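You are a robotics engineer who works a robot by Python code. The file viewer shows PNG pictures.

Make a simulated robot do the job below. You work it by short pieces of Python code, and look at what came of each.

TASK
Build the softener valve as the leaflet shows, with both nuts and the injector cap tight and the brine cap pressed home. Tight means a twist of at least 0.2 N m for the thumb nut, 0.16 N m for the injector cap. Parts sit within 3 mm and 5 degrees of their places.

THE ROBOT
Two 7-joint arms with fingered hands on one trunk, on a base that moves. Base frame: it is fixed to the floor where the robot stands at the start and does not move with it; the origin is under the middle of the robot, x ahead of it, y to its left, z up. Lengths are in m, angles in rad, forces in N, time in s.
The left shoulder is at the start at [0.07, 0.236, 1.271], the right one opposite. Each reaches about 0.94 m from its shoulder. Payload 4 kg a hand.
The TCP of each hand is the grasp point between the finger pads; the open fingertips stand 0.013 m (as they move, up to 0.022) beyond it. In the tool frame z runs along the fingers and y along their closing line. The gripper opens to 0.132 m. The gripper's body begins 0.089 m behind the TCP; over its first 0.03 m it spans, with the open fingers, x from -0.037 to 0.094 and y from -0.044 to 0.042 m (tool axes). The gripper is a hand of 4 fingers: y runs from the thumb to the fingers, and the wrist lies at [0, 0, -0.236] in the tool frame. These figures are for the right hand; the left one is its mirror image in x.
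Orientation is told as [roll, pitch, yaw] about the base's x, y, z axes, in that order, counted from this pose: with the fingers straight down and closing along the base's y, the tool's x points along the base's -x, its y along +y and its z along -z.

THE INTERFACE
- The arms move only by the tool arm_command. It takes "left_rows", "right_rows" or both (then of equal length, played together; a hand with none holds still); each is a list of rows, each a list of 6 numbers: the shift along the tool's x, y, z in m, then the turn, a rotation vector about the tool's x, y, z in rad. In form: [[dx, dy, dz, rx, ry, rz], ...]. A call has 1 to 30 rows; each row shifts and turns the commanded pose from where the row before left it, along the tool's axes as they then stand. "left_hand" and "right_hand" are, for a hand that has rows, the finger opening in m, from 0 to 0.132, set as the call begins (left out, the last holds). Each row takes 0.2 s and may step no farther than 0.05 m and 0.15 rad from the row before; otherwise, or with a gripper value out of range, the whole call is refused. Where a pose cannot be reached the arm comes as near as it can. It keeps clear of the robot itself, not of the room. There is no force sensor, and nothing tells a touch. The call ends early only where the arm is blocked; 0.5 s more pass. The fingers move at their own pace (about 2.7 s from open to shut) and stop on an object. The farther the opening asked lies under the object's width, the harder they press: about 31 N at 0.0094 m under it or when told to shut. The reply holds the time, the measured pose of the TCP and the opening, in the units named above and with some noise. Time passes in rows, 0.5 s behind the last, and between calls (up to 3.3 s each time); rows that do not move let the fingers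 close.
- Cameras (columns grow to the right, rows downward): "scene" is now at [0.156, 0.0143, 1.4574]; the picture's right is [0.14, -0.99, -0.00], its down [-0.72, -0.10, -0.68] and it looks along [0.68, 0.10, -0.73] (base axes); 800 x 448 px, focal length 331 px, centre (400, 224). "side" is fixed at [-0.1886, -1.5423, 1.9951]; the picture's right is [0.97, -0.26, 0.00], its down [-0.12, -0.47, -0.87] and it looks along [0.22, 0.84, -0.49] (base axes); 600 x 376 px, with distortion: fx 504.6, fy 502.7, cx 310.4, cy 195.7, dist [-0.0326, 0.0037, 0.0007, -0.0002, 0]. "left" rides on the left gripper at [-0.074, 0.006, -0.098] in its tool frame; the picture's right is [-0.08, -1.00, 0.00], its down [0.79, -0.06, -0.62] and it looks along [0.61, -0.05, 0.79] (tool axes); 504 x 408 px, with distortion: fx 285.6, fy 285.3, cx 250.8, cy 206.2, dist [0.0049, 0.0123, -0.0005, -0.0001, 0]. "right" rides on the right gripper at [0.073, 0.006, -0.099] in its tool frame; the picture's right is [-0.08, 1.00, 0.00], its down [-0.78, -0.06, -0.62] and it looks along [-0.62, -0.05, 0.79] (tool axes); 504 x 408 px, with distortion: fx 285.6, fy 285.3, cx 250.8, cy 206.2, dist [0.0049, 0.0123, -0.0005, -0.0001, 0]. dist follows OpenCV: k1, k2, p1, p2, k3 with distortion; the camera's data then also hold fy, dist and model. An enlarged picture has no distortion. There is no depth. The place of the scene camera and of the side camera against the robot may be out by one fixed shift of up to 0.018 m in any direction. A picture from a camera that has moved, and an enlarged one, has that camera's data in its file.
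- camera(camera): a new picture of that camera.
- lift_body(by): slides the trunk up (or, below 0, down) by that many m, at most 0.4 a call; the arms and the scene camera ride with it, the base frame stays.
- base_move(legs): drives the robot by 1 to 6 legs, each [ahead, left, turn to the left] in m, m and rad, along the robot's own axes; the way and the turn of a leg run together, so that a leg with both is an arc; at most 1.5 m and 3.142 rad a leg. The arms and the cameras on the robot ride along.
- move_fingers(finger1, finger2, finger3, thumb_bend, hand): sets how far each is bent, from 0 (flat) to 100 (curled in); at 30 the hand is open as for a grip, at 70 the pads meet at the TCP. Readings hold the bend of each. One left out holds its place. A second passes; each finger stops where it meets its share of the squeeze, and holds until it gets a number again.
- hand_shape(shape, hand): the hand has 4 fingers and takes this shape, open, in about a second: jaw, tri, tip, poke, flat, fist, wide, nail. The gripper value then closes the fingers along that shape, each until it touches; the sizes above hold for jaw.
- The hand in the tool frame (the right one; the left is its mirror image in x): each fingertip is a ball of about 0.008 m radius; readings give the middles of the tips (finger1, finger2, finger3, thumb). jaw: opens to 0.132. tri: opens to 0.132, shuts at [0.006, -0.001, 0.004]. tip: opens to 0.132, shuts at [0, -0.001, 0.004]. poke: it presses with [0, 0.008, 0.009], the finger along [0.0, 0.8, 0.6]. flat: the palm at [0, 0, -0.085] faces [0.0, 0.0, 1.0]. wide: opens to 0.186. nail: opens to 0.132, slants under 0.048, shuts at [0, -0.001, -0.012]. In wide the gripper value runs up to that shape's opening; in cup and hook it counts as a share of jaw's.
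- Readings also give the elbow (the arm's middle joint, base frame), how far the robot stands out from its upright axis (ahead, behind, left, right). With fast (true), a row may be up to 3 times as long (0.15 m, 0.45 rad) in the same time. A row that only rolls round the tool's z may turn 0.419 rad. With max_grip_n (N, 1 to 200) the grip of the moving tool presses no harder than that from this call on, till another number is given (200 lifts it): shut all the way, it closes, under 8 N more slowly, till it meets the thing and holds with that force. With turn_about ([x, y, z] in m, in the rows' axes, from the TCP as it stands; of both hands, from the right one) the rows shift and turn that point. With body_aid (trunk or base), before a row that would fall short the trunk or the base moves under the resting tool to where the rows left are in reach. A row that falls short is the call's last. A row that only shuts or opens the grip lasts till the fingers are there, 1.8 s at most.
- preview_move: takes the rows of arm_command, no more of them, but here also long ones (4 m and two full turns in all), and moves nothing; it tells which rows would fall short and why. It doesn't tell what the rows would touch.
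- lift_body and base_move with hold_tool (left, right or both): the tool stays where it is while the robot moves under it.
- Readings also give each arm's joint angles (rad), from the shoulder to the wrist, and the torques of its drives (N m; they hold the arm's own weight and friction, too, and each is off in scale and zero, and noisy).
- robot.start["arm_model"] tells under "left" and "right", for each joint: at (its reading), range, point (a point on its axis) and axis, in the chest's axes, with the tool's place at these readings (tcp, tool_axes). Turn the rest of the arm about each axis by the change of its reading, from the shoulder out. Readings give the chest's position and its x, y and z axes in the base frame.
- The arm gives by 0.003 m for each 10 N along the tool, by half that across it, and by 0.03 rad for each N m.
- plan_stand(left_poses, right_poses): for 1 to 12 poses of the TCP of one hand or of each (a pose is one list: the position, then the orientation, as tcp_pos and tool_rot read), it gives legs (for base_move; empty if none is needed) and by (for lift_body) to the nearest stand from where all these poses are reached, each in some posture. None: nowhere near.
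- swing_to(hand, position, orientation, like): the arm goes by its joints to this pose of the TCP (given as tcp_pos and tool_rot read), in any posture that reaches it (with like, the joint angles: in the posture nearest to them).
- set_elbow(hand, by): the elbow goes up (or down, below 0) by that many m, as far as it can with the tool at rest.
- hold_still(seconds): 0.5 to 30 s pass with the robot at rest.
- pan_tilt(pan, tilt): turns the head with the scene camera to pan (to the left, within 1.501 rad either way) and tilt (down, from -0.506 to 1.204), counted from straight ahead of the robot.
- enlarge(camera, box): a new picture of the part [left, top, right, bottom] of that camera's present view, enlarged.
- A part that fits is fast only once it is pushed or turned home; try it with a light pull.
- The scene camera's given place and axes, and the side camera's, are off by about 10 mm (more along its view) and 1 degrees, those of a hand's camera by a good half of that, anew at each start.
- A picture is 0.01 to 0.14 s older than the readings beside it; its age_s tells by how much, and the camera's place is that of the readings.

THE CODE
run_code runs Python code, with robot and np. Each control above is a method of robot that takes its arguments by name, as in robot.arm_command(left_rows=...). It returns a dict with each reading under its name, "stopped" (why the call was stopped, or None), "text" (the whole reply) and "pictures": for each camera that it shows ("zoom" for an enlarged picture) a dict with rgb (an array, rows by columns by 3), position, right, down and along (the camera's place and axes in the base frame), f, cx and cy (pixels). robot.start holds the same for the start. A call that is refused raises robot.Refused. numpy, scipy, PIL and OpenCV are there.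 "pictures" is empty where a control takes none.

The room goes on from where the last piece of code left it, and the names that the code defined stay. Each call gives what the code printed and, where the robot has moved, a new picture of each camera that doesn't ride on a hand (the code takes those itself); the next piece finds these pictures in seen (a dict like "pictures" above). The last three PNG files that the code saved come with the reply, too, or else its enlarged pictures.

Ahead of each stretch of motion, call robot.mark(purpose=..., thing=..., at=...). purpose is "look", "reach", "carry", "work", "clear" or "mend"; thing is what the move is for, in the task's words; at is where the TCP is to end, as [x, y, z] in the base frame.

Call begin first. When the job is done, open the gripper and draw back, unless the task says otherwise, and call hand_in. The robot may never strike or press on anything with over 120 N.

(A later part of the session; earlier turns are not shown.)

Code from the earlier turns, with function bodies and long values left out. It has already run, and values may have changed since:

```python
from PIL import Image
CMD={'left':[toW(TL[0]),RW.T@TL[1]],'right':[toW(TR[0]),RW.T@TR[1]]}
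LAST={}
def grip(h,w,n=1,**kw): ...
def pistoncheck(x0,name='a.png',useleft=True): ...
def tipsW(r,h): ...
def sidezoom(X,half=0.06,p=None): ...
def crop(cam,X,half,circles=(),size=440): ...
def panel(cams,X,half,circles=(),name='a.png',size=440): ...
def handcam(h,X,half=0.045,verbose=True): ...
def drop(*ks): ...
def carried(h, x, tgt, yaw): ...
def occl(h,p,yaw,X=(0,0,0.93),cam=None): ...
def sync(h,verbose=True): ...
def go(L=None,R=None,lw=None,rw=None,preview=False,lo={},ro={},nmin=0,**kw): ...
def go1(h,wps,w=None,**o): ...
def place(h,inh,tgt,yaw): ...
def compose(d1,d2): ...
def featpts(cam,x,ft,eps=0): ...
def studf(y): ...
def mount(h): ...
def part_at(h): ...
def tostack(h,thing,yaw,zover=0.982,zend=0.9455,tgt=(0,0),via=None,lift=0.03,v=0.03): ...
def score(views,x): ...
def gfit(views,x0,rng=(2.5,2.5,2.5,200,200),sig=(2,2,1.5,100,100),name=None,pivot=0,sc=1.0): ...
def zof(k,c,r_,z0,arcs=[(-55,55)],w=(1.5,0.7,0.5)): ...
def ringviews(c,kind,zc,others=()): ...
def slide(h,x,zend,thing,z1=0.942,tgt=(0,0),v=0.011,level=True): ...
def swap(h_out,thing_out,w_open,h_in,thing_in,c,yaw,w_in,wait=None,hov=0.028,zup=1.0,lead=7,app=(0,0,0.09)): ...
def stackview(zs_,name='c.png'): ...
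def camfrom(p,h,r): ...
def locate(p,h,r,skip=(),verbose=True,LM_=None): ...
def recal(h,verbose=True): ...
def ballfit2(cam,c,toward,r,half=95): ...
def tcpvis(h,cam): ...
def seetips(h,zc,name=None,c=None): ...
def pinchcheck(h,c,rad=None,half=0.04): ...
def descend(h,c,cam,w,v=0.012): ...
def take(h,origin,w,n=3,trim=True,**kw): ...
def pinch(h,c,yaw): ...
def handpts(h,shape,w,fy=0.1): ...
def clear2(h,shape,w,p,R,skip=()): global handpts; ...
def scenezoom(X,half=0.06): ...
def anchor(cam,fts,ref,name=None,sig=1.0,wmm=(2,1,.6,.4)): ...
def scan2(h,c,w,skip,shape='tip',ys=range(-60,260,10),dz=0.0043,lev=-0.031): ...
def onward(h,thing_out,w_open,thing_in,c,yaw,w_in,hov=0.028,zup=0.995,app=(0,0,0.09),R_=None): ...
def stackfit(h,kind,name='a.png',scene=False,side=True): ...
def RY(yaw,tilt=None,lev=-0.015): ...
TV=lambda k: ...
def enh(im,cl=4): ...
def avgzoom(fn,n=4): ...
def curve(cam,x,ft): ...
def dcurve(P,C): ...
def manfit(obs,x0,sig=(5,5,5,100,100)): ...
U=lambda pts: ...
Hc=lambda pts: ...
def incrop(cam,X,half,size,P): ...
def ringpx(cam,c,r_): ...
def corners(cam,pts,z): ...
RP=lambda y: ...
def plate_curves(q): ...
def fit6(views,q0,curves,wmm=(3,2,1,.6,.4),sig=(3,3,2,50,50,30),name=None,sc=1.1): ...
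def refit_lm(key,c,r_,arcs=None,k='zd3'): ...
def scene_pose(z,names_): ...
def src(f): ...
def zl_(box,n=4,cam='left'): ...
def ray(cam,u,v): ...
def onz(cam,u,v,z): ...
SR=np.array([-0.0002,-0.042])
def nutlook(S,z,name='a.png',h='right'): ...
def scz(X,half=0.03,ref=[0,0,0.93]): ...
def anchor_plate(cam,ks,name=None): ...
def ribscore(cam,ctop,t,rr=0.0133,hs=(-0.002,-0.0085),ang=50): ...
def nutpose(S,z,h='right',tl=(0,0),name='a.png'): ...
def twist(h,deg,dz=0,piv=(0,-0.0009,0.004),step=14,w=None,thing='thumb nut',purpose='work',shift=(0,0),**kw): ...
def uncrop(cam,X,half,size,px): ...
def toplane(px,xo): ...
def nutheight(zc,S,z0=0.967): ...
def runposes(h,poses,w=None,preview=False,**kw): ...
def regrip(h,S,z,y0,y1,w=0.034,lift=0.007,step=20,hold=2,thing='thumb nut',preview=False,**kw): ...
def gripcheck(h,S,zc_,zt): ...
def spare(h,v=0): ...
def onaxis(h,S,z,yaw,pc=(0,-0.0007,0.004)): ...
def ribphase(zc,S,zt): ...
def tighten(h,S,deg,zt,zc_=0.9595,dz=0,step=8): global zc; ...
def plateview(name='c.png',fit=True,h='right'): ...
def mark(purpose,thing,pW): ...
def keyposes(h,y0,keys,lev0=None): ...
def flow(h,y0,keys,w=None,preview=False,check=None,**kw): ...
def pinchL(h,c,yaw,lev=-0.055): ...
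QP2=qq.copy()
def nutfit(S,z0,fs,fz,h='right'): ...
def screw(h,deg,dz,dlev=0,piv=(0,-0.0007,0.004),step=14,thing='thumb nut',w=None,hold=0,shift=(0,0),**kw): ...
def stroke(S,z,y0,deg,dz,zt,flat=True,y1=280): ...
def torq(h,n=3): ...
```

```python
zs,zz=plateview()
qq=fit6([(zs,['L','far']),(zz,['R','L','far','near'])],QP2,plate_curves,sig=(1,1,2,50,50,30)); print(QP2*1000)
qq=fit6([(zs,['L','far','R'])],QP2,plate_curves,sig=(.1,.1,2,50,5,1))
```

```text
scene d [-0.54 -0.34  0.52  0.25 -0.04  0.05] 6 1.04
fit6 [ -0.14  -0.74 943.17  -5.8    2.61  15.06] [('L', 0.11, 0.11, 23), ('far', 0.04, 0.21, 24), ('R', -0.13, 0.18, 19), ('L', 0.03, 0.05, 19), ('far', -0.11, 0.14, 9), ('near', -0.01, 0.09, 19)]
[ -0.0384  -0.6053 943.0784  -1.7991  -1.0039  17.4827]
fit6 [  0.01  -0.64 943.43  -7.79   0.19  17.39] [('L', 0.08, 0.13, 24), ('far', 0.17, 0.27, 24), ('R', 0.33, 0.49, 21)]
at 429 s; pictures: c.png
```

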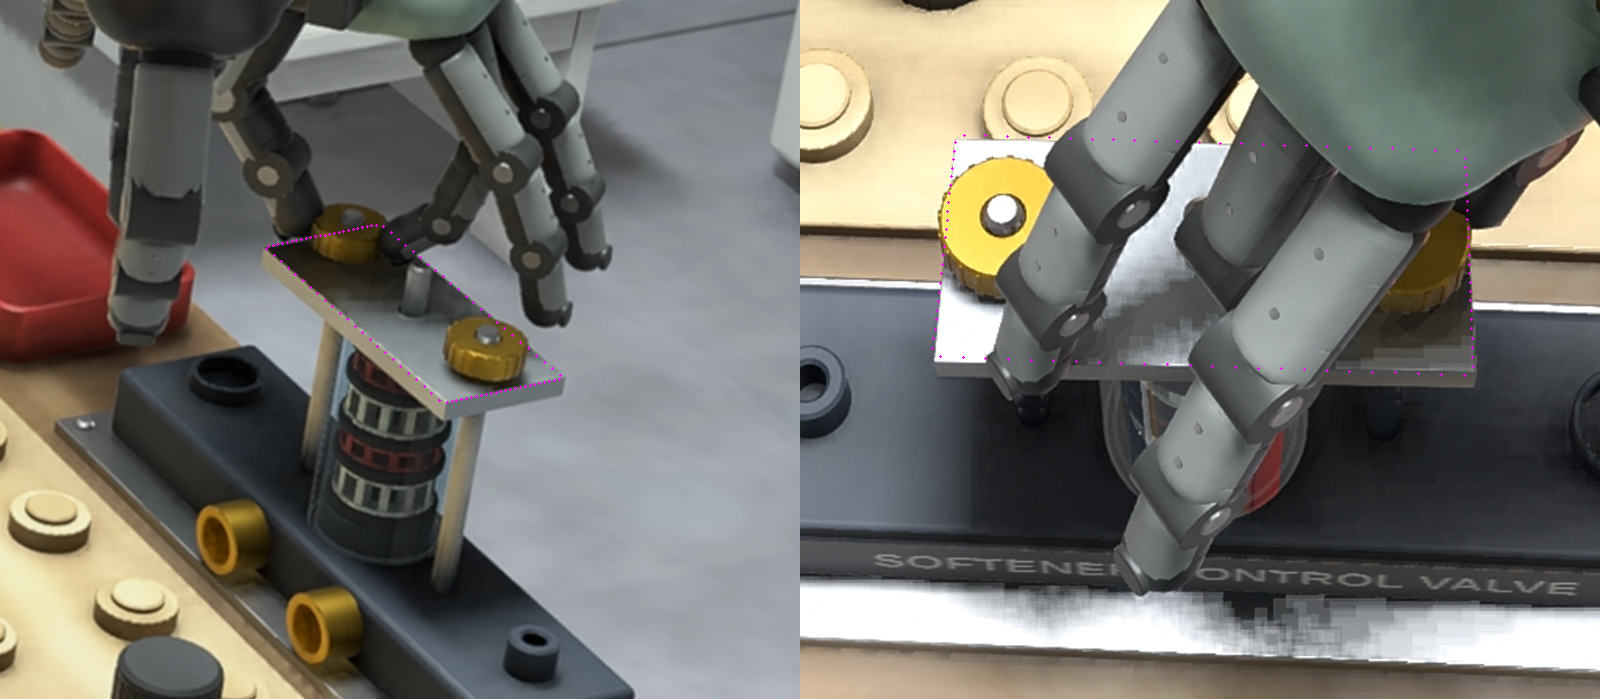

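```python
r=regrip('right',SR,0.9600,38,280)
mark('work','thumb nut',CMD['right'][0])
r=grip('right',0.016,n=4)
zc=gripcheck('right',SR,0.960,0.963); print(ribphase(zc,SR,0.963)[20])
r=tighten('right',SR,-63,0.9628,zc_=0.960,dz=-0.0002,step=9)
T=torq('right',1)
```

```text
t433.6 right W [ -1.1 -41.3 964.2] yaw -80.4 err [-1.3  0.3  0.2] [-2.  2. -7.] w 34.8 q [ 2.29  0.05 -2.23  2.24 -0.71  0.18 -2.78] zc 1.2668
   [4.0, 60.0, 1.0, 60.0] [[23.0, 98.8, -9.1], [0.2, 24.9, 4.3], [-23.6, 102.8, -11.6], [-0.4, -26.6, 3.8]] [14.14, 5.01, 4.97, -1.76, -0.05, -0.19, 0.24]
t439.4 right W [ -1.3 -41.5 963.5] yaw -80.7 err [-1.5  0.1 -0.5] [ -3.  11. -13.] w 24.6 q [ 2.28  0.05 -2.23  2.24 -0.71  0.19 -2.78] zc 1.2668
  tips [[22.7, 78.0, 3.4], [-0.3, 18.1, 3.7], [-23.3, 78.0, 4.0], [-0.3, -23.7, 4.2]] [27.0, 65.0, 26.0, 62.0]
locate right d [-0.7 -0.  -1.   0.1  2.1  1.5] n 4 res 1.22 ['e3', 'g4p']
stud [ -0.18 -41.93 966.4    2.96] 0.028 hole [ -0.16 -41.93 963.08   4.94] 0.021 nut top 963.09 rim [ -0.18 -41.98 963.09  12.95] 963.15
pinch off [ 0.2 -0.2 -0.6]
(230, 0.4)
t444.1 right W [-13.5 -52.8 964.6] yaw -142.7 err [-13.5 -10.8   0.8] [-19.  24.   3.] w 13.6 q [ 2.21  0.06 -2.15  2.2  -0.86  0.26 -1.72] zc 1.2658
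   [27.0, 76.0, 26.0, 66.0] [[22.7, 78.0, 3.4], [-0.2, -0.9, -2.9], [-23.3, 78.0, 4.0], [0.3, -12.2, 0.6]] [23.05, 8.31, 9.11, -19.31, 0.37, -8.79, 0.37]
locate right d [-0.7  0.   0.8  2.7 -2.  -1.1] n 4 res 1.5 ['stem']
stud [  0.26 -41.99 966.4    2.98] 0.02 hole [  0.25 -42.12 964.08   4.23] 0.081 nut top 964.23 rim [  0.91 -42.43 964.23  12.48] 963.73
pinch off [-17.1   0.5   0.4]
(342, 7.7)
j7 [0.37 0.39] 0.38
at 445 s; pictures: scene, side, a.png
```

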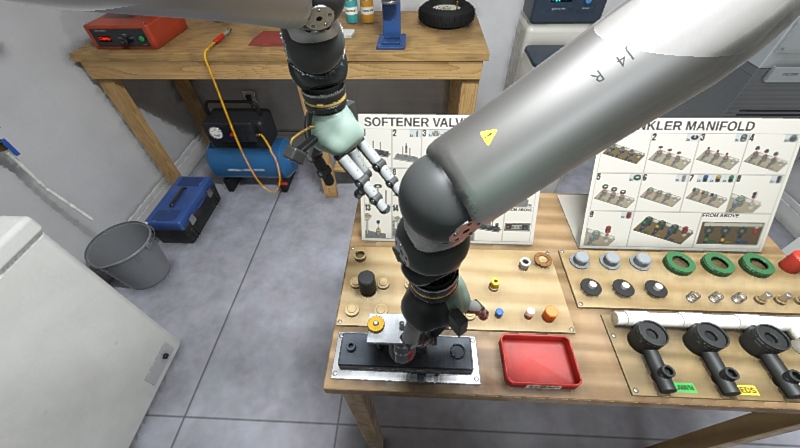

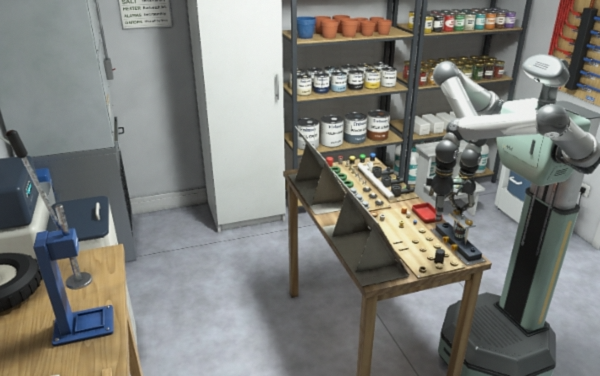

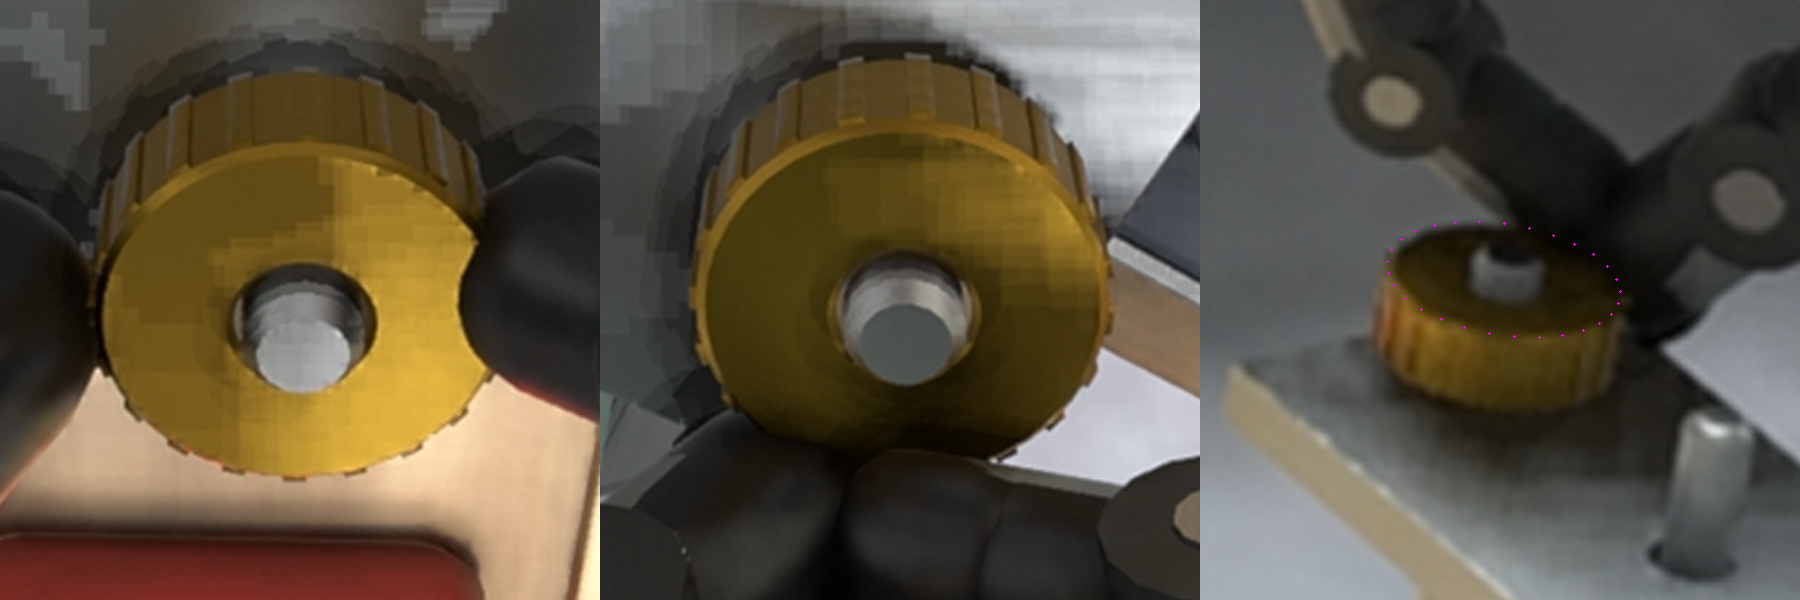

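```python
p,R=CMD['right']; m=np.array([-0.0150,-0.0120,0])
mark('mend','thumb nut',p+m+[0,0,0.012])
r=runposes('right',[(p+m*0.3,R),(p+m*0.7,R),(p+m,R),(p+m*1.05+[0,0,0.004],R),(p+m*1.05+[0,0,0.011],R),(p+m*1.05+[0,0,0.016],R)])
LEVS=-0.035
P,Q=onaxis('right',SR,0.9607,235); mark('mend','thumb nut',P)
r=flow('right',217,[(2,p+m*0.8+[0,0,0.017],220,-0.06),(5,P+[0,0,0.014],233,LEVS),(8,P,235,LEVS)],0.033)
zc=gripcheck('right',SR,0.9607,0.963); print(ribphase(zc,SR,0.963)[20])
```

```text
t446.2 right W [-18.2 -53.3 981.1] yaw -143.2 err [-2.4  1.4  1.3] [-1.  0. -3.] w 16.1 q [ 2.26  0.1  -2.12  2.26 -0.87  0.26 -1.68] zc 1.2655
   [1.0, 65.0, 0.0, 65.0] [[22.5, 102.0, -11.3], [-0.5, 16.1, 5.2], [-23.0, 103.6, -12.8], [0.4, -16.6, 3.8]] [14.21, 4.76, 5.17, -2.49, -0.32, 0.15, 0.16]
max step [0.007 0.097]
t448.2 right W [ -1.8 -40.8 967.9] yaw -125.4 err [-1.9  1.2  3.2] [-3. -1. -7.] w 32.9 q [ 2.22  0.08 -2.16  2.2  -0.83  0.23 -2.03] zc 1.2655
   [1.0, 60.0, 0.0, 60.0] [[22.5, 102.0, -11.3], [0.1, 25.2, 5.6], [-23.0, 103.6, -12.8], [-0.6, -26.1, 3.7]] [14.35, 4.84, 5.41, -1.66, -0.12, -0.08, 0.14]
locate right d [ 0.1 -0.5  1.9  1.8  0.  -3.4] n 5 res 0.84 []
stud [ -0.17 -41.78 966.4    2.96] 0.019 hole [ -0.31 -41.65 962.97   4.75] 0.064 nut top 962.97 rim [ -0.11 -41.83 962.97  12.82] 962.97
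pinch off [-0.6 -0.8 -1.7]
(323, 8.6)
at 448 s; pictures: scene, side, a.png
```

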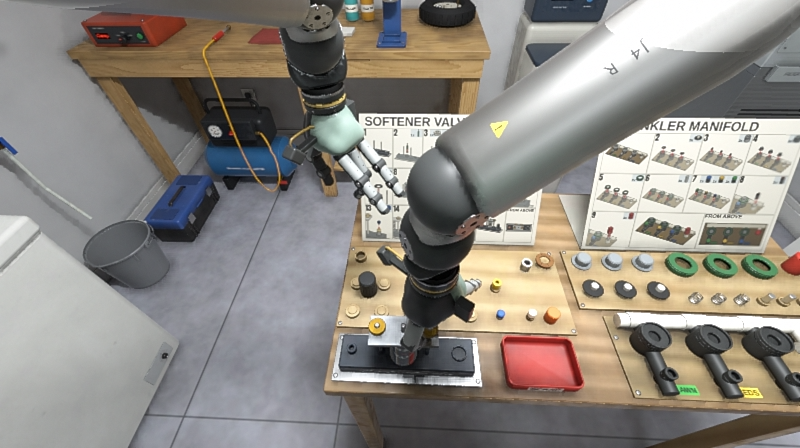

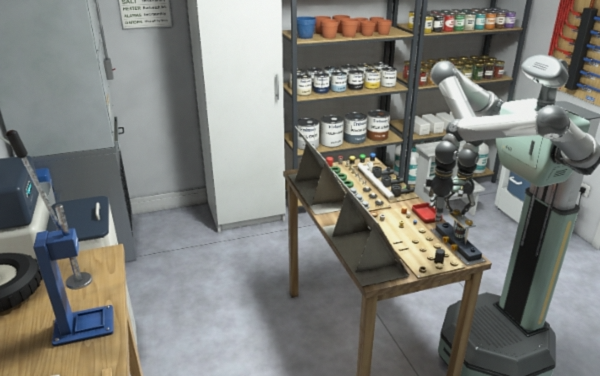

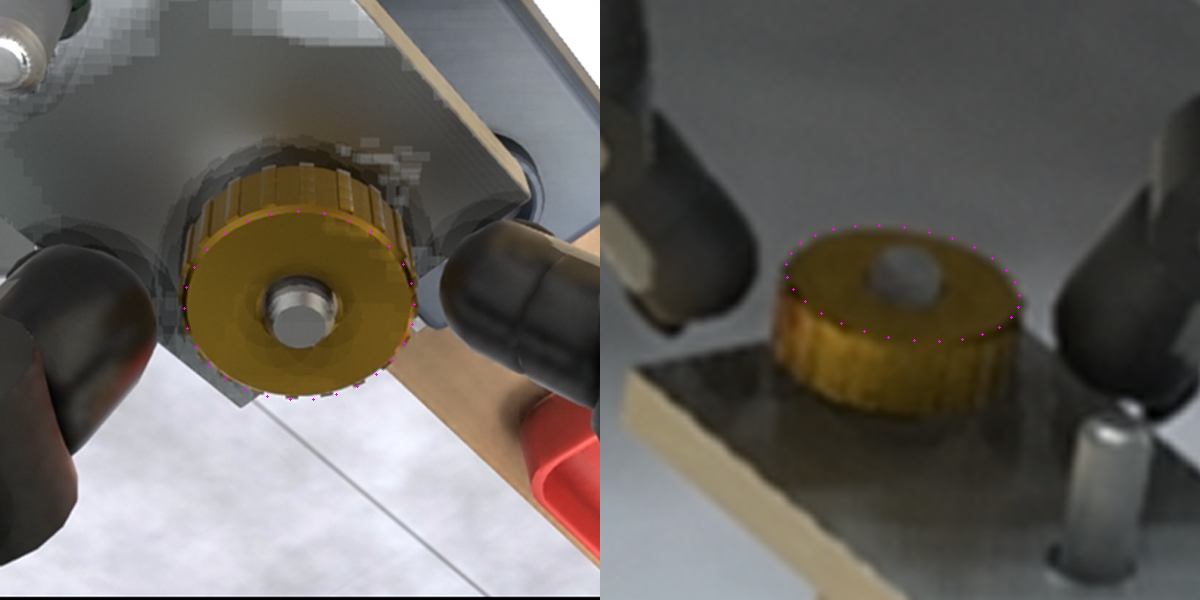

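```python
p,R=CMD['right']; d=R@np.array([0.0005,0.0007,0.0020])
r=runposes('right',[(p+d*0.7,R),(p+d,R)])
mark('work','thumb nut',CMD['right'][0])
r=grip('right',0.016,n=4); print(r['right_joint torques'])
zc=gripcheck('right',SR,0.960,0.963); print(ribphase(zc,SR,0.963)[20])
```

```text
t448.8 right W [ -0.1 -42.2 963.2] yaw -125.5 err [-1.2 -0.2  0.5] [-2.  1. -8.] w 33.1 q [ 2.22  0.08 -2.17  2.2  -0.82  0.23 -2.04] zc 1.2655
   [1.0, 60.0, 0.0, 60.0] [[22.5, 102.0, -11.3], [0.1, 25.2, 5.6], [-23.0, 103.6, -12.8], [-0.6, -26.1, 3.7]] [14.53, 4.75, 5.47, -2.19, -0.19, 0.0, 0.19]
t450.7 right W [ -1.3 -42.1 963.4] yaw -125.5 err [-2.4 -0.1  0.7] [ 0.  2. -9.] w 23.8 q [ 2.22  0.08 -2.17  2.2  -0.82  0.23 -2.04] zc 1.2655
  tips [[22.5, 82.5, 1.2], [-0.4, 18.0, 4.3], [-22.9, 83.9, 0.9], [-0.6, -20.1, 3.6]] [22.0, 65.0, 20.0, 63.0]
[15.31, 4.42, 5.72, -2.09, -0.42, -0.09, 0.15]
locate right d [-0.4 -0.4 -0.4  1.2  2.3 -1. ] n 5 res 0.7 []
stud [ -0.16 -41.91 966.4    2.97] 0.016 hole [ -0.32 -41.77 962.91   4.76] 0.059 nut top 962.91 rim [ -0.13 -41.99 962.91  12.83] 962.97
pinch off [-0.   0.2  0.3]
(246, 9.0)
at 451 s; pictures: scene, side, a.png
```

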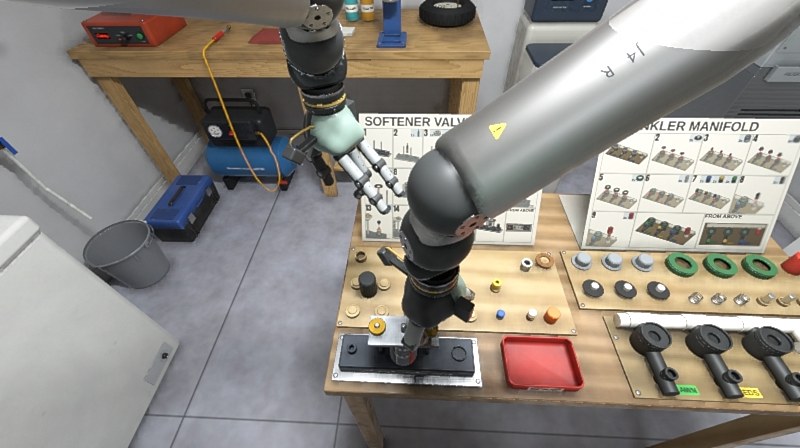

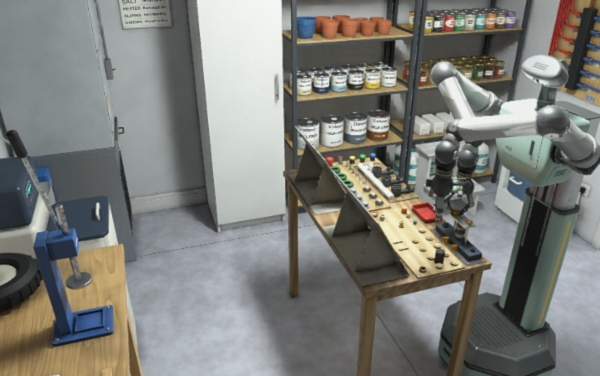

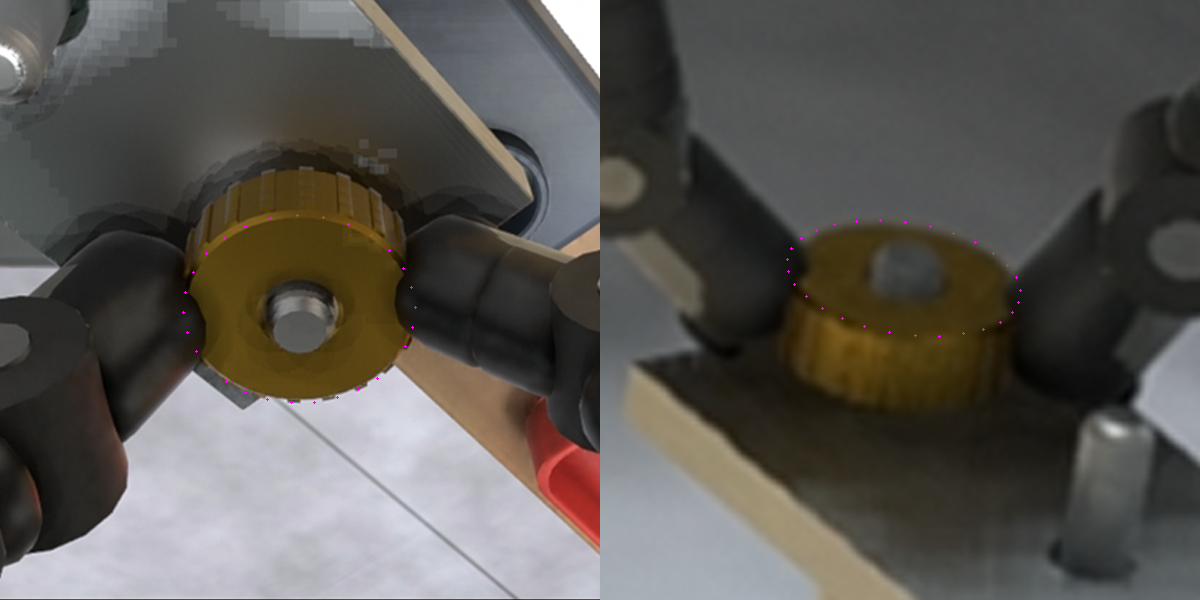

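```python
def tighten(h,S,deg,zt,zc_=0.9595,dz=0,step=8,shift=(0,0)):
    global zc
    i0=crop(zc,np.r_[S,zc_],0.02,[],600)
    r=screw(h,deg,dz,step=step,shift=shift)
    zc=gripcheck(h,S,zc_,zt); print(ribphase(zc,S,zt)[20])
    Image.fromarray(np.concatenate([i0,crop(zc,np.r_[S,zc_],0.02,[],600),np.array(Image.open('a.png'))[:,600:]],1)).save('a.png'); return r
r=tighten('right',SR,-81,0.9627,zc_=0.960,dz=0.0001,step=9,shift=(-0.0006,0))
T=torq('right',1)
```

```text
t453.1 right W [ -1.8 -42.1 963.3] yaw 154.2 err [-1.6  0.1  0.5] [3. 3. 3.] w 23.4 q [ 2.11  0.14 -2.08  2.16 -0.96  0.25 -0.7 ] zc 1.2672
   [26.0, 65.0, 24.0, 63.0] [[23.4, 77.8, 3.4], [-0.4, 18.0, 4.3], [-24.2, 80.0, 3.1], [-0.6, -20.1, 3.6]] [15.93, 3.72, 6.04, -1.66, -1.07, 0.3, 0.45]
locate right d [-0.3 -0.2 -1.9  1.2  1.5 -8.7] n 3 res 0.68 []
stud [ -0.06 -41.99 966.4    3.01] 0.014 hole [ -0.06 -41.99 962.19   4.52] 0.035 nut top 962.19 rim [ -0.39 -41.77 962.19  13.05] 962.74
pinch off [ 0.8 -0.  -0.9]
(342, 4.6)
j7 [0.45 0.41] 0.43
at 454 s; pictures: scene, side, a.png
```

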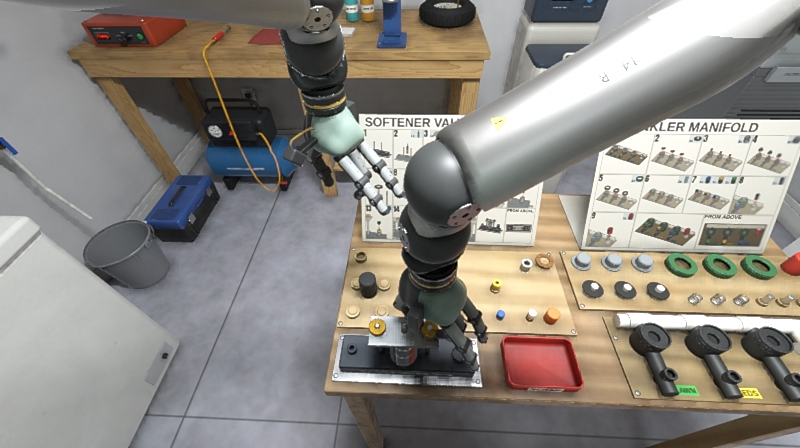

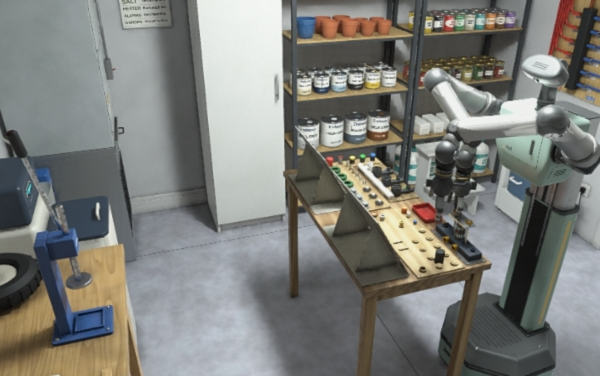

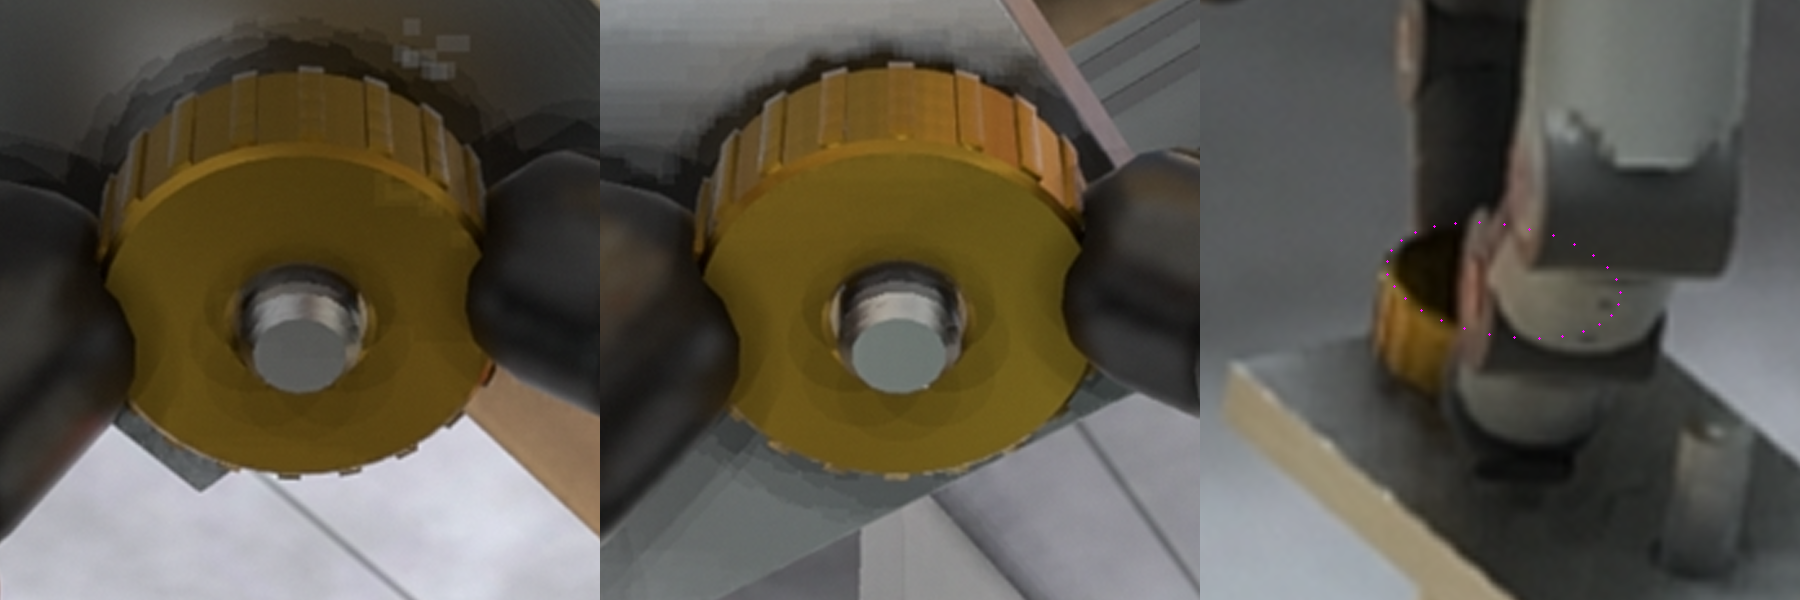

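```python
r=tighten('right',SR,-22,0.9626,zc_=0.960,step=6)
T=torq('right',2)
```

```text
t454.7 right W [ -0.2 -45.4 963. ] yaw 131.8 err [ 0.2 -3.3  0.2] [-5. -6. -3.] w 22.7 q [ 2.07  0.16 -2.05  2.15 -1.01  0.24 -0.32] zc 1.2679
   [26.0, 65.0, 24.0, 63.0] [[23.4, 77.8, 3.4], [0.3, 17.0, 4.1], [-24.2, 80.0, 3.1], [-0.6, -20.1, 3.6]] [14.36, 2.16, 7.93, 0.37, 0.54, 1.01, 0.29]
locate right d [ 0.1  0.2 -0.3  3.6 -7.3 -6. ] n 6 res 0.68 ['g1p']
stud [ -0.05 -42.07 966.4    2.96] 0.014 hole [ -0.17 -42.14 962.66   4.72] 0.093 nut top 962.68 rim [ -0.06 -41.97 962.68  12.81] 962.79
pinch off [3.5 0.2 0.6]
(199, 11.7)
j7 [0.29 0.33 0.33] 0.317
at 456 s; pictures: scene, side, a.png
```

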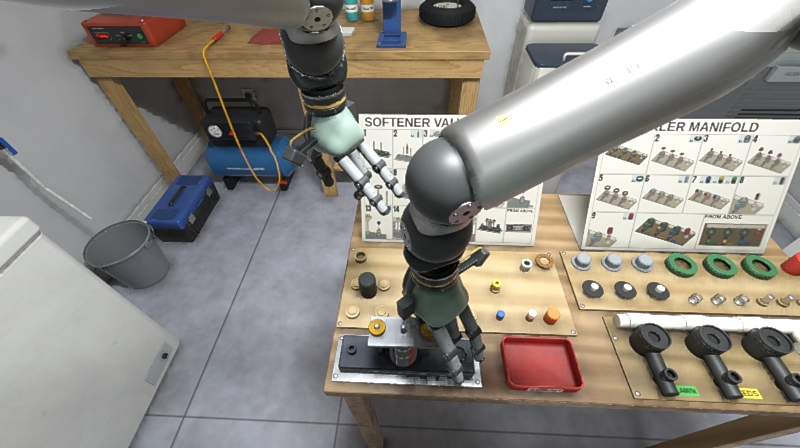

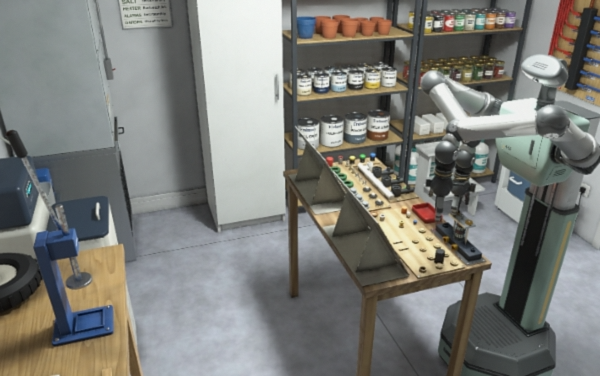

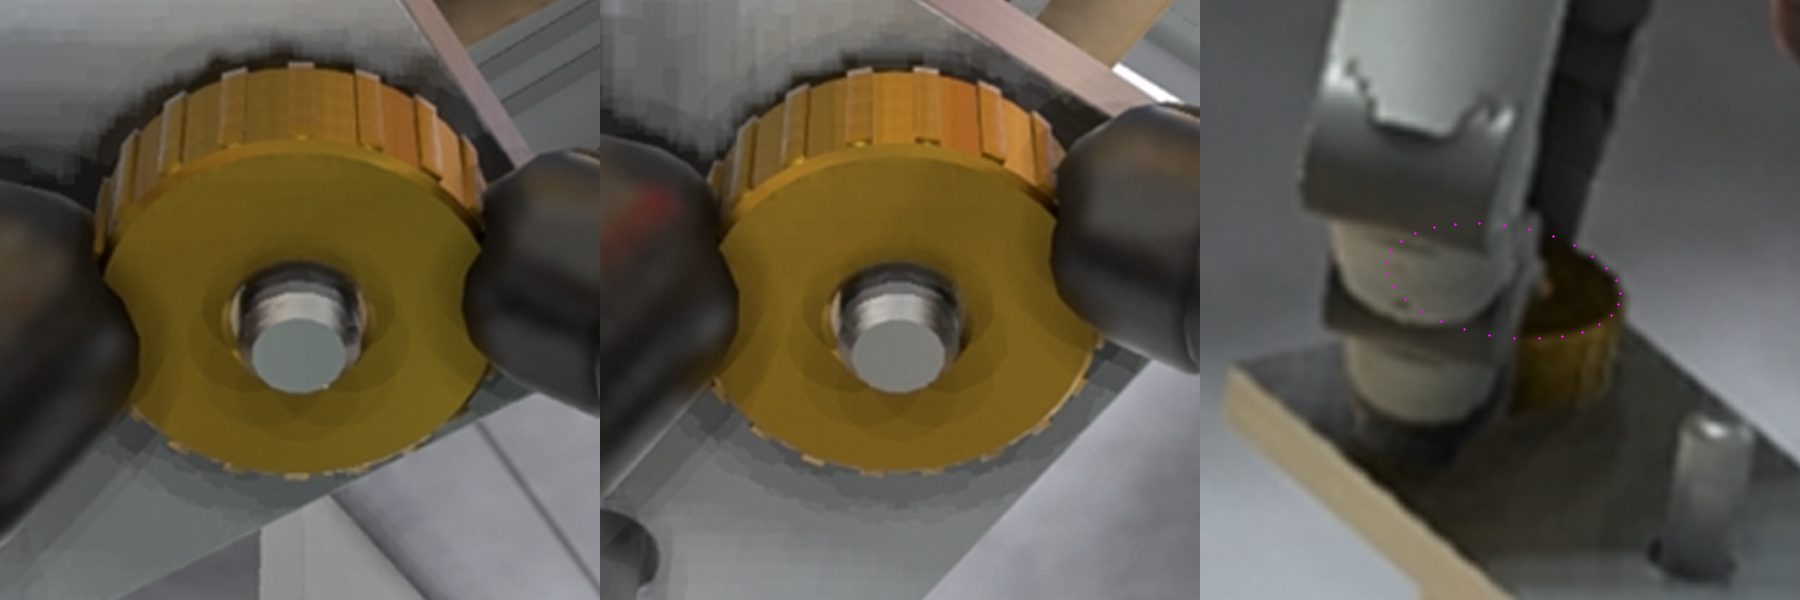

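```python
p,R=CMD['right']
mark('mend','thumb nut',p)
r=runposes('right',[(p,R),(p+[0,0,0.0003],R),(p+[0,0,0.0003],R)],0.031,max_grip_n=200)
zc=gripcheck('right',SR,0.960,0.9626); print(ribphase(zc,SR,0.9626)[20])
T=torq('right',2)
```

```text
t457.0 right W [ -1.8 -42.9 964.8] yaw 131.9 err [-1.5 -0.8  1.7] [-5. -2. -1.] w 32.2 q [ 2.07  0.16 -2.04  2.16 -1.01  0.24 -0.32] zc 1.2669
   [26.0, 63.0, 24.0, 60.0] [[23.4, 77.8, 3.4], [0.1, 21.1, 3.6], [-24.2, 80.0, 3.1], [0.5, -25.4, 3.0]] [16.55, 2.93, 6.79, -1.64, -0.22, 0.24, 0.29]
locate right d [ 1.5 -0.8  0.8  2.1 -8.2 -5.8] n 8 res 1.24 ['g1p', 'sA', 'stem']
stud [  0.17 -42.28 966.4    2.97] 0.018 hole [  0.23 -42.23 962.95   4.94] 0.043 nut top 962.97 rim [  0.26 -42.38 962.97  12.82] 962.79
pinch off [0.5 1.  0.1]
(340, 11.0)
j7 [0.29 0.16 0.22] 0.223
at 458 s; pictures: scene, side, a.png
```

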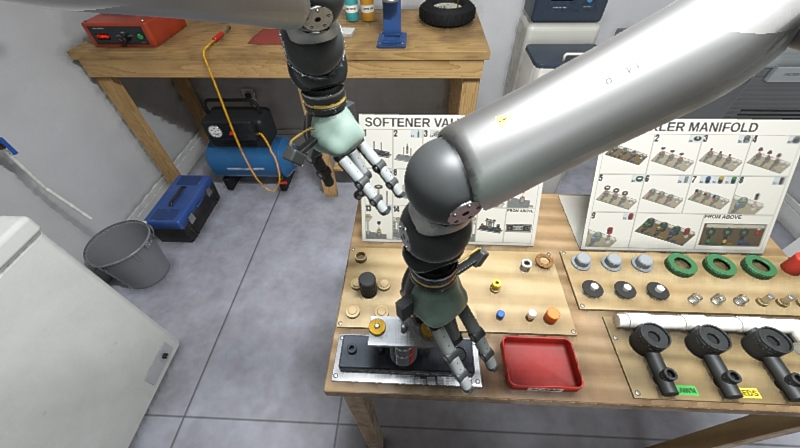

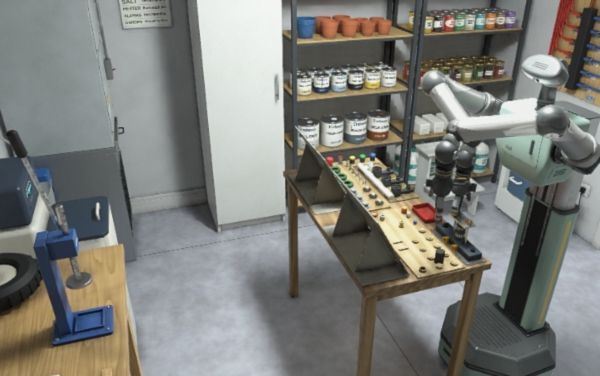

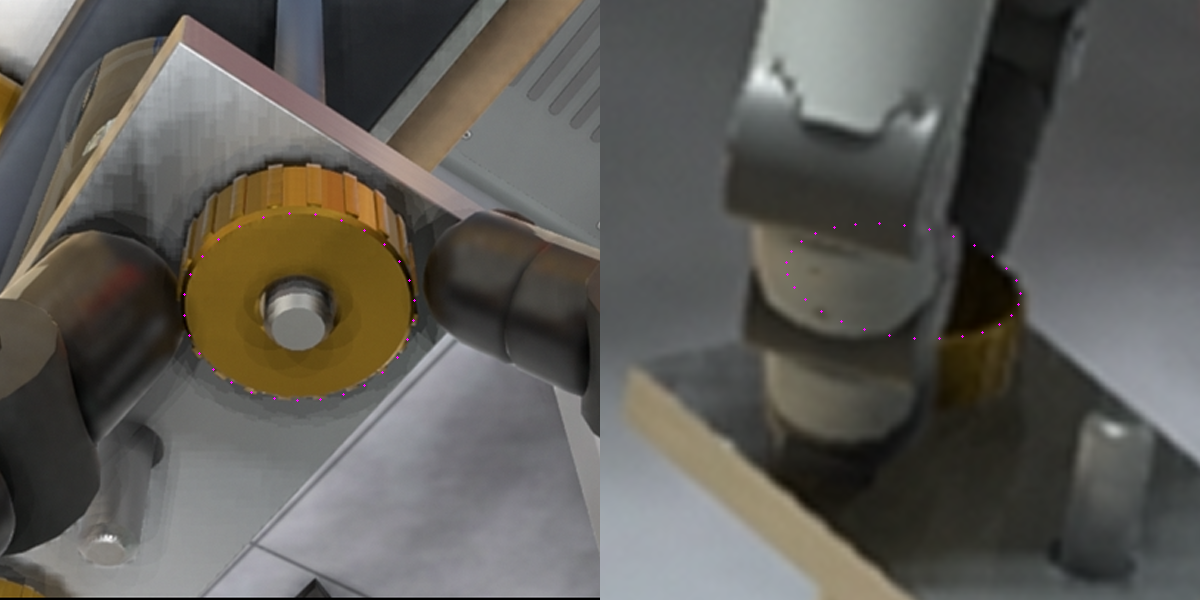

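```python
p,R=CMD['right']; d=R@np.array([-0.0007,-0.0006,0.0005])
r=runposes('right',[(p+d,R)])
mark('work','thumb nut',CMD['right'][0])
r=grip('right',0.013,n=4); print(r['right_joint torques'])
zc=gripcheck('right',SR,0.960,0.9626); print(ribphase(zc,SR,0.9626)[20])
def nudge(h,S,deg,zt,zc_=0.960,piv=(0,-0.0007,0.004),n=3,thing='thumb nut'):
    global zc
    i0=crop(zc,np.r_[S,zc_],0.02,[],600)
    r=twist(h,deg,0,piv=piv,step=abs(deg)/n+0.01,thing=thing)
    T=torq(h,2)
    zc=gripcheck(h,S,zc_,zt); print(ribphase(zc,S,zt)[20])
    Image.fromarray(np.concatenate([i0,crop(zc,np.r_[S,zc_],0.02,[],600),np.array(Image.open('a.png'))[:,600:]],1)).save('a.png'); return r
if abs(LAST['right_fingertips'][3][1])<0.0215: r=nudge('right',SR,-7,0.9626)
```

```text
t458.6 right W [ -1.7 -41.4 964.2] yaw 131.8 err [-1.3 -0.2  1.6] [-4. -3. -2.] w 30.3 q [ 2.07  0.16 -2.04  2.15 -1.01  0.24 -0.32] zc 1.267
   [2.0, 61.0, 2.0, 60.0] [[23.1, 102.7, -12.1], [-0.7, 23.3, 4.8], [-23.2, 100.4, -11.6], [-0.1, -25.0, 2.9]] [14.87, 2.67, 6.92, -1.63, -0.09, 0.17, 0.25]
t460.5 right W [ -1.  -40.2 962.3] yaw 131.7 err [-0.6  1.  -0.3] [-6. -3. -4.] w 23.0 q [ 2.07  0.16 -2.04  2.15 -1.01  0.24 -0.32] zc 1.2669
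  tips [[22.8, 83.9, 1.3], [-0.3, 17.1, 4.9], [-23.5, 81.7, 2.0], [0.1, -20.1, 2.8]] [19.0, 65.0, 24.0, 63.0]
[16.41, 3.78, 6.5, -1.37, -0.8, 0.17, 0.17]
locate right d [  3.2   0.3   0.4   1.  -12.7  -2.7] n 7 res 1.1 ['stem']
stud [ -0.23 -42.18 966.4    2.95] 0.017 hole [ -0.35 -42.26 962.71   4.68] 0.098 nut top 962.71 rim [ -0.26 -42.08 962.71  12.77] 962.85
pinch off [-1.9 -0.4  1.4]
(275, 10.8)
t461.5 right W [ -2.5 -41.1 964.3] yaw 125.0 err [-2.   0.   1.7] [-2.  3.  1.] w 23.0 q [ 2.07  0.17 -2.05  2.15 -1.    0.25 -0.21] zc 1.2665
   [19.0, 65.0, 27.0, 63.0] [[23.4, 82.9, 2.2], [-0.3, 17.1, 4.9], [-23.5, 77.6, 3.5], [-0.4, -19.1, 1.9]] [16.23, 3.26, 6.5, -1.66, -0.42, 0.4, 0.33]
j7 [0.33 0.26 0.31] 0.3
locate right d [ 0.4 -1.6  0.2  2.1 -7.  -6.9] n 6 res 1.25 ['g1p', 'sA']
stud [ -0.07 -42.06 966.4    2.98] 0.017 hole [ -0.23 -42.15 962.72   4.77] 0.103 nut top 962.72 rim [ -0.11 -42.01 962.72  12.88] 962.81
pinch off [-0.3 -0.4  0.6]
(254, 11.4)
at 463 s; pictures: scene, side, a.png
```

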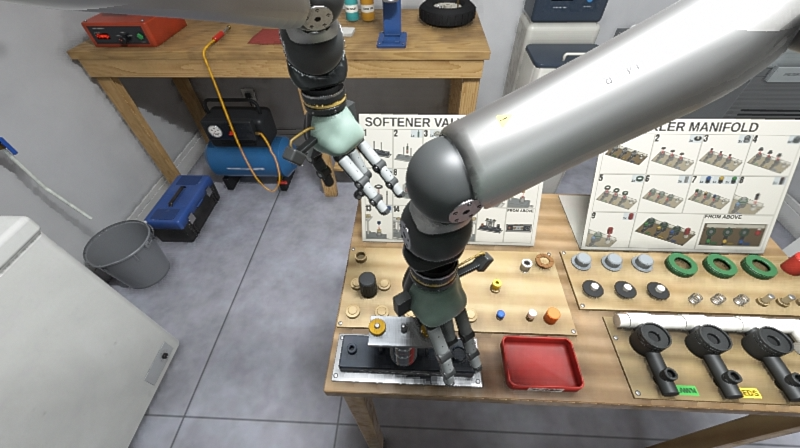

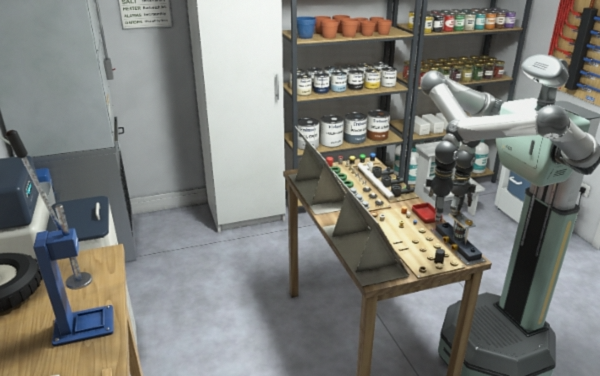

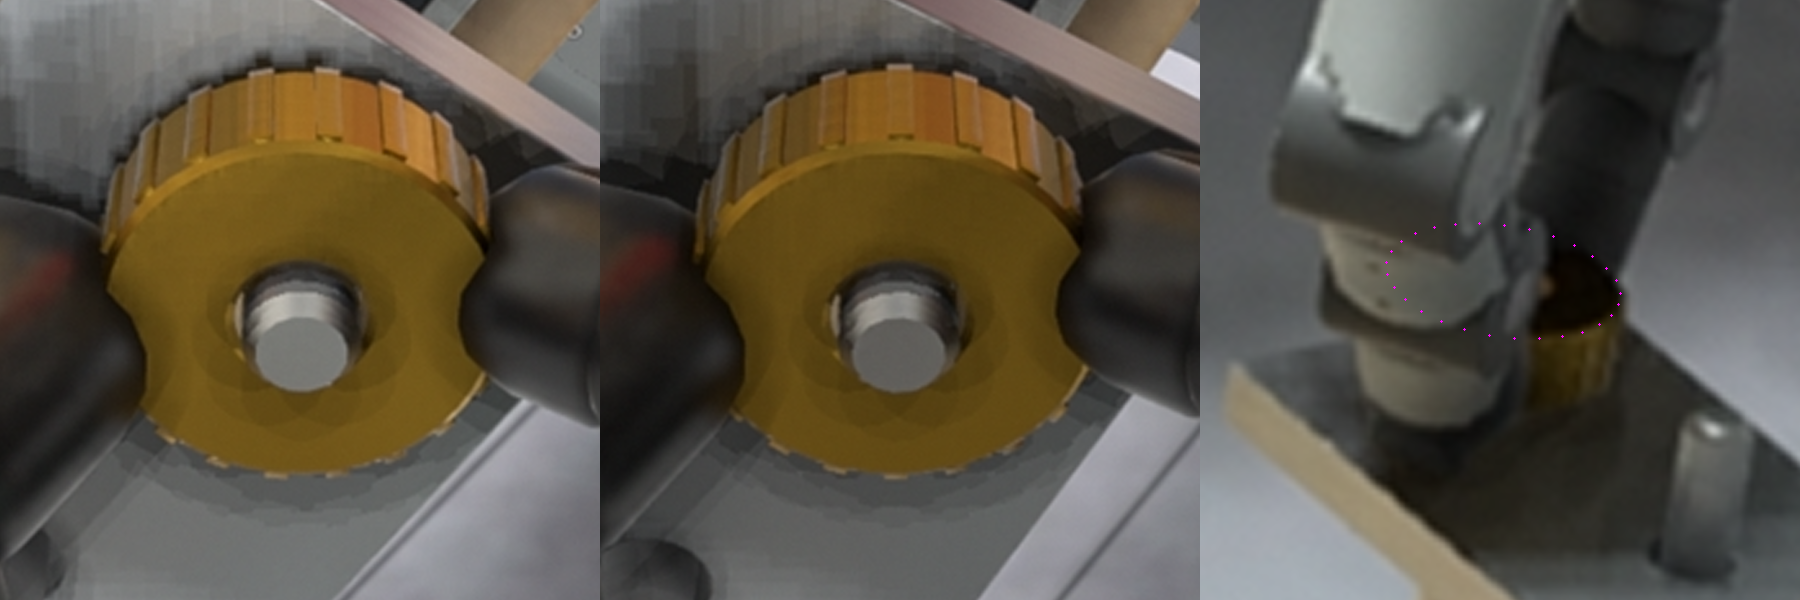

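```python
r=nudge('right',SR,-7,0.9626)
```

```text
t463.5 right W [ -2.5 -40.8 964.3] yaw 117.9 err [-2.   0.3  1.7] [-7.  1. -2.] w 23.1 q [ 2.06  0.17 -2.03  2.15 -1.02  0.25 -0.09] zc 1.2665
   [19.0, 65.0, 27.0, 63.0] [[23.4, 82.9, 2.2], [-0.3, 17.1, 4.9], [-23.5, 77.6, 3.5], [-0.4, -19.1, 1.9]] [15.9, 3.94, 7.6, -2.0, -0.11, 0.11, 0.46]
j7 [0.46 0.41 0.47] 0.447
locate right d [-0.6 -0.2 -2.2  0.3 -1.1  1.8] n 4 res 1.12 ['g1p']
stud [  0.55 -42.13 966.4    3.02] 0.064 hole [  0.36 -41.88 963.17   4.21] 0.106 nut top 963.59 rim [ -0.02 -41.35 963.59  13.59] 964.91
pinch off [-0.2 -0.6 -2.2]
(218, 7.8)
at 464 s; pictures: scene, side, a.png
```

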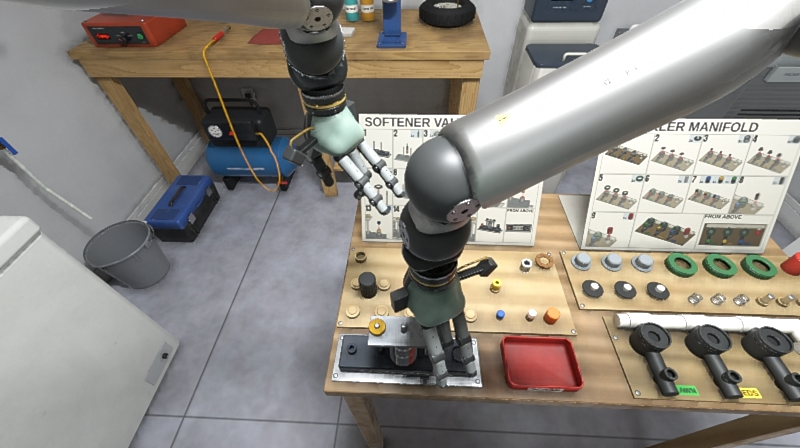

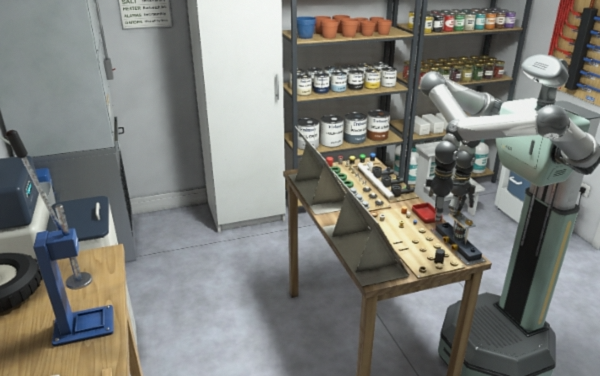

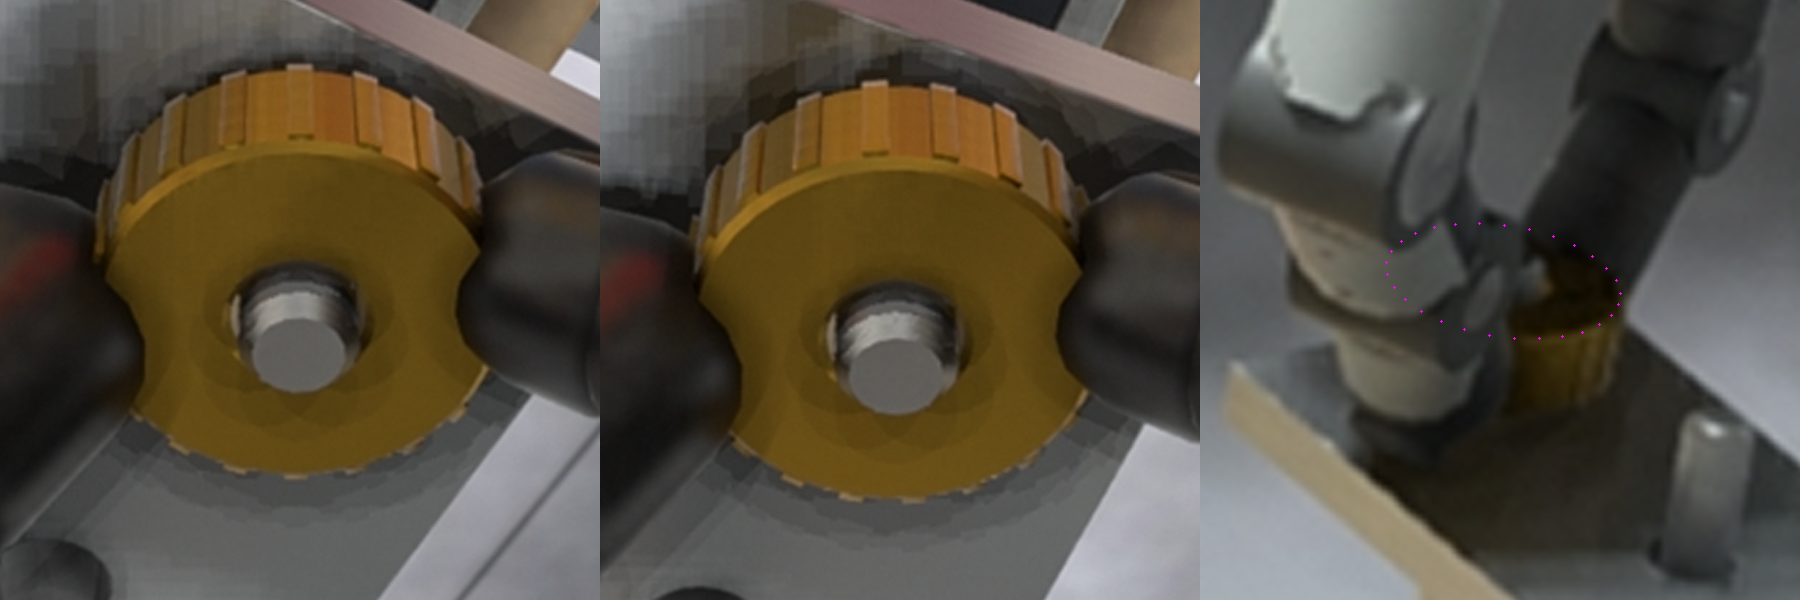

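```python
r=nudge('right',SR,-6,0.9626)
```

```text
t465.4 right W [ -2.2 -41.3 964.4] yaw 112.4 err [-1.7 -0.2  1.8] [-2. -1.  8.] w 23.1 q [ 2.05  0.18 -2.02  2.15 -1.02  0.24  0.  ] zc 1.2665
   [19.0, 65.0, 27.0, 63.0] [[23.4, 82.9, 2.2], [0.2, 18.5, 4.0], [-23.5, 77.6, 3.5], [-0.4, -19.1, 1.9]] [16.0, 2.75, 7.61, -2.42, -0.23, 0.08, 0.58]
j7 [0.58 0.49 0.59] 0.553
locate right d [-0.9 -0.8 -0.3  1.7  0.7 -0.8] n 3 res 1.1 []
stud [ -0.15 -41.17 966.4    3.  ] 0.019 hole [ -0.12 -41.16 962.06   4.46] 0.047 nut top 962.06 rim [ -0.32 -40.69 962.06  13.08] 962.76
pinch off [-0.3 -0.7 -0.4]
(215, 7.8)
at 466 s; pictures: scene, side, a.png
```

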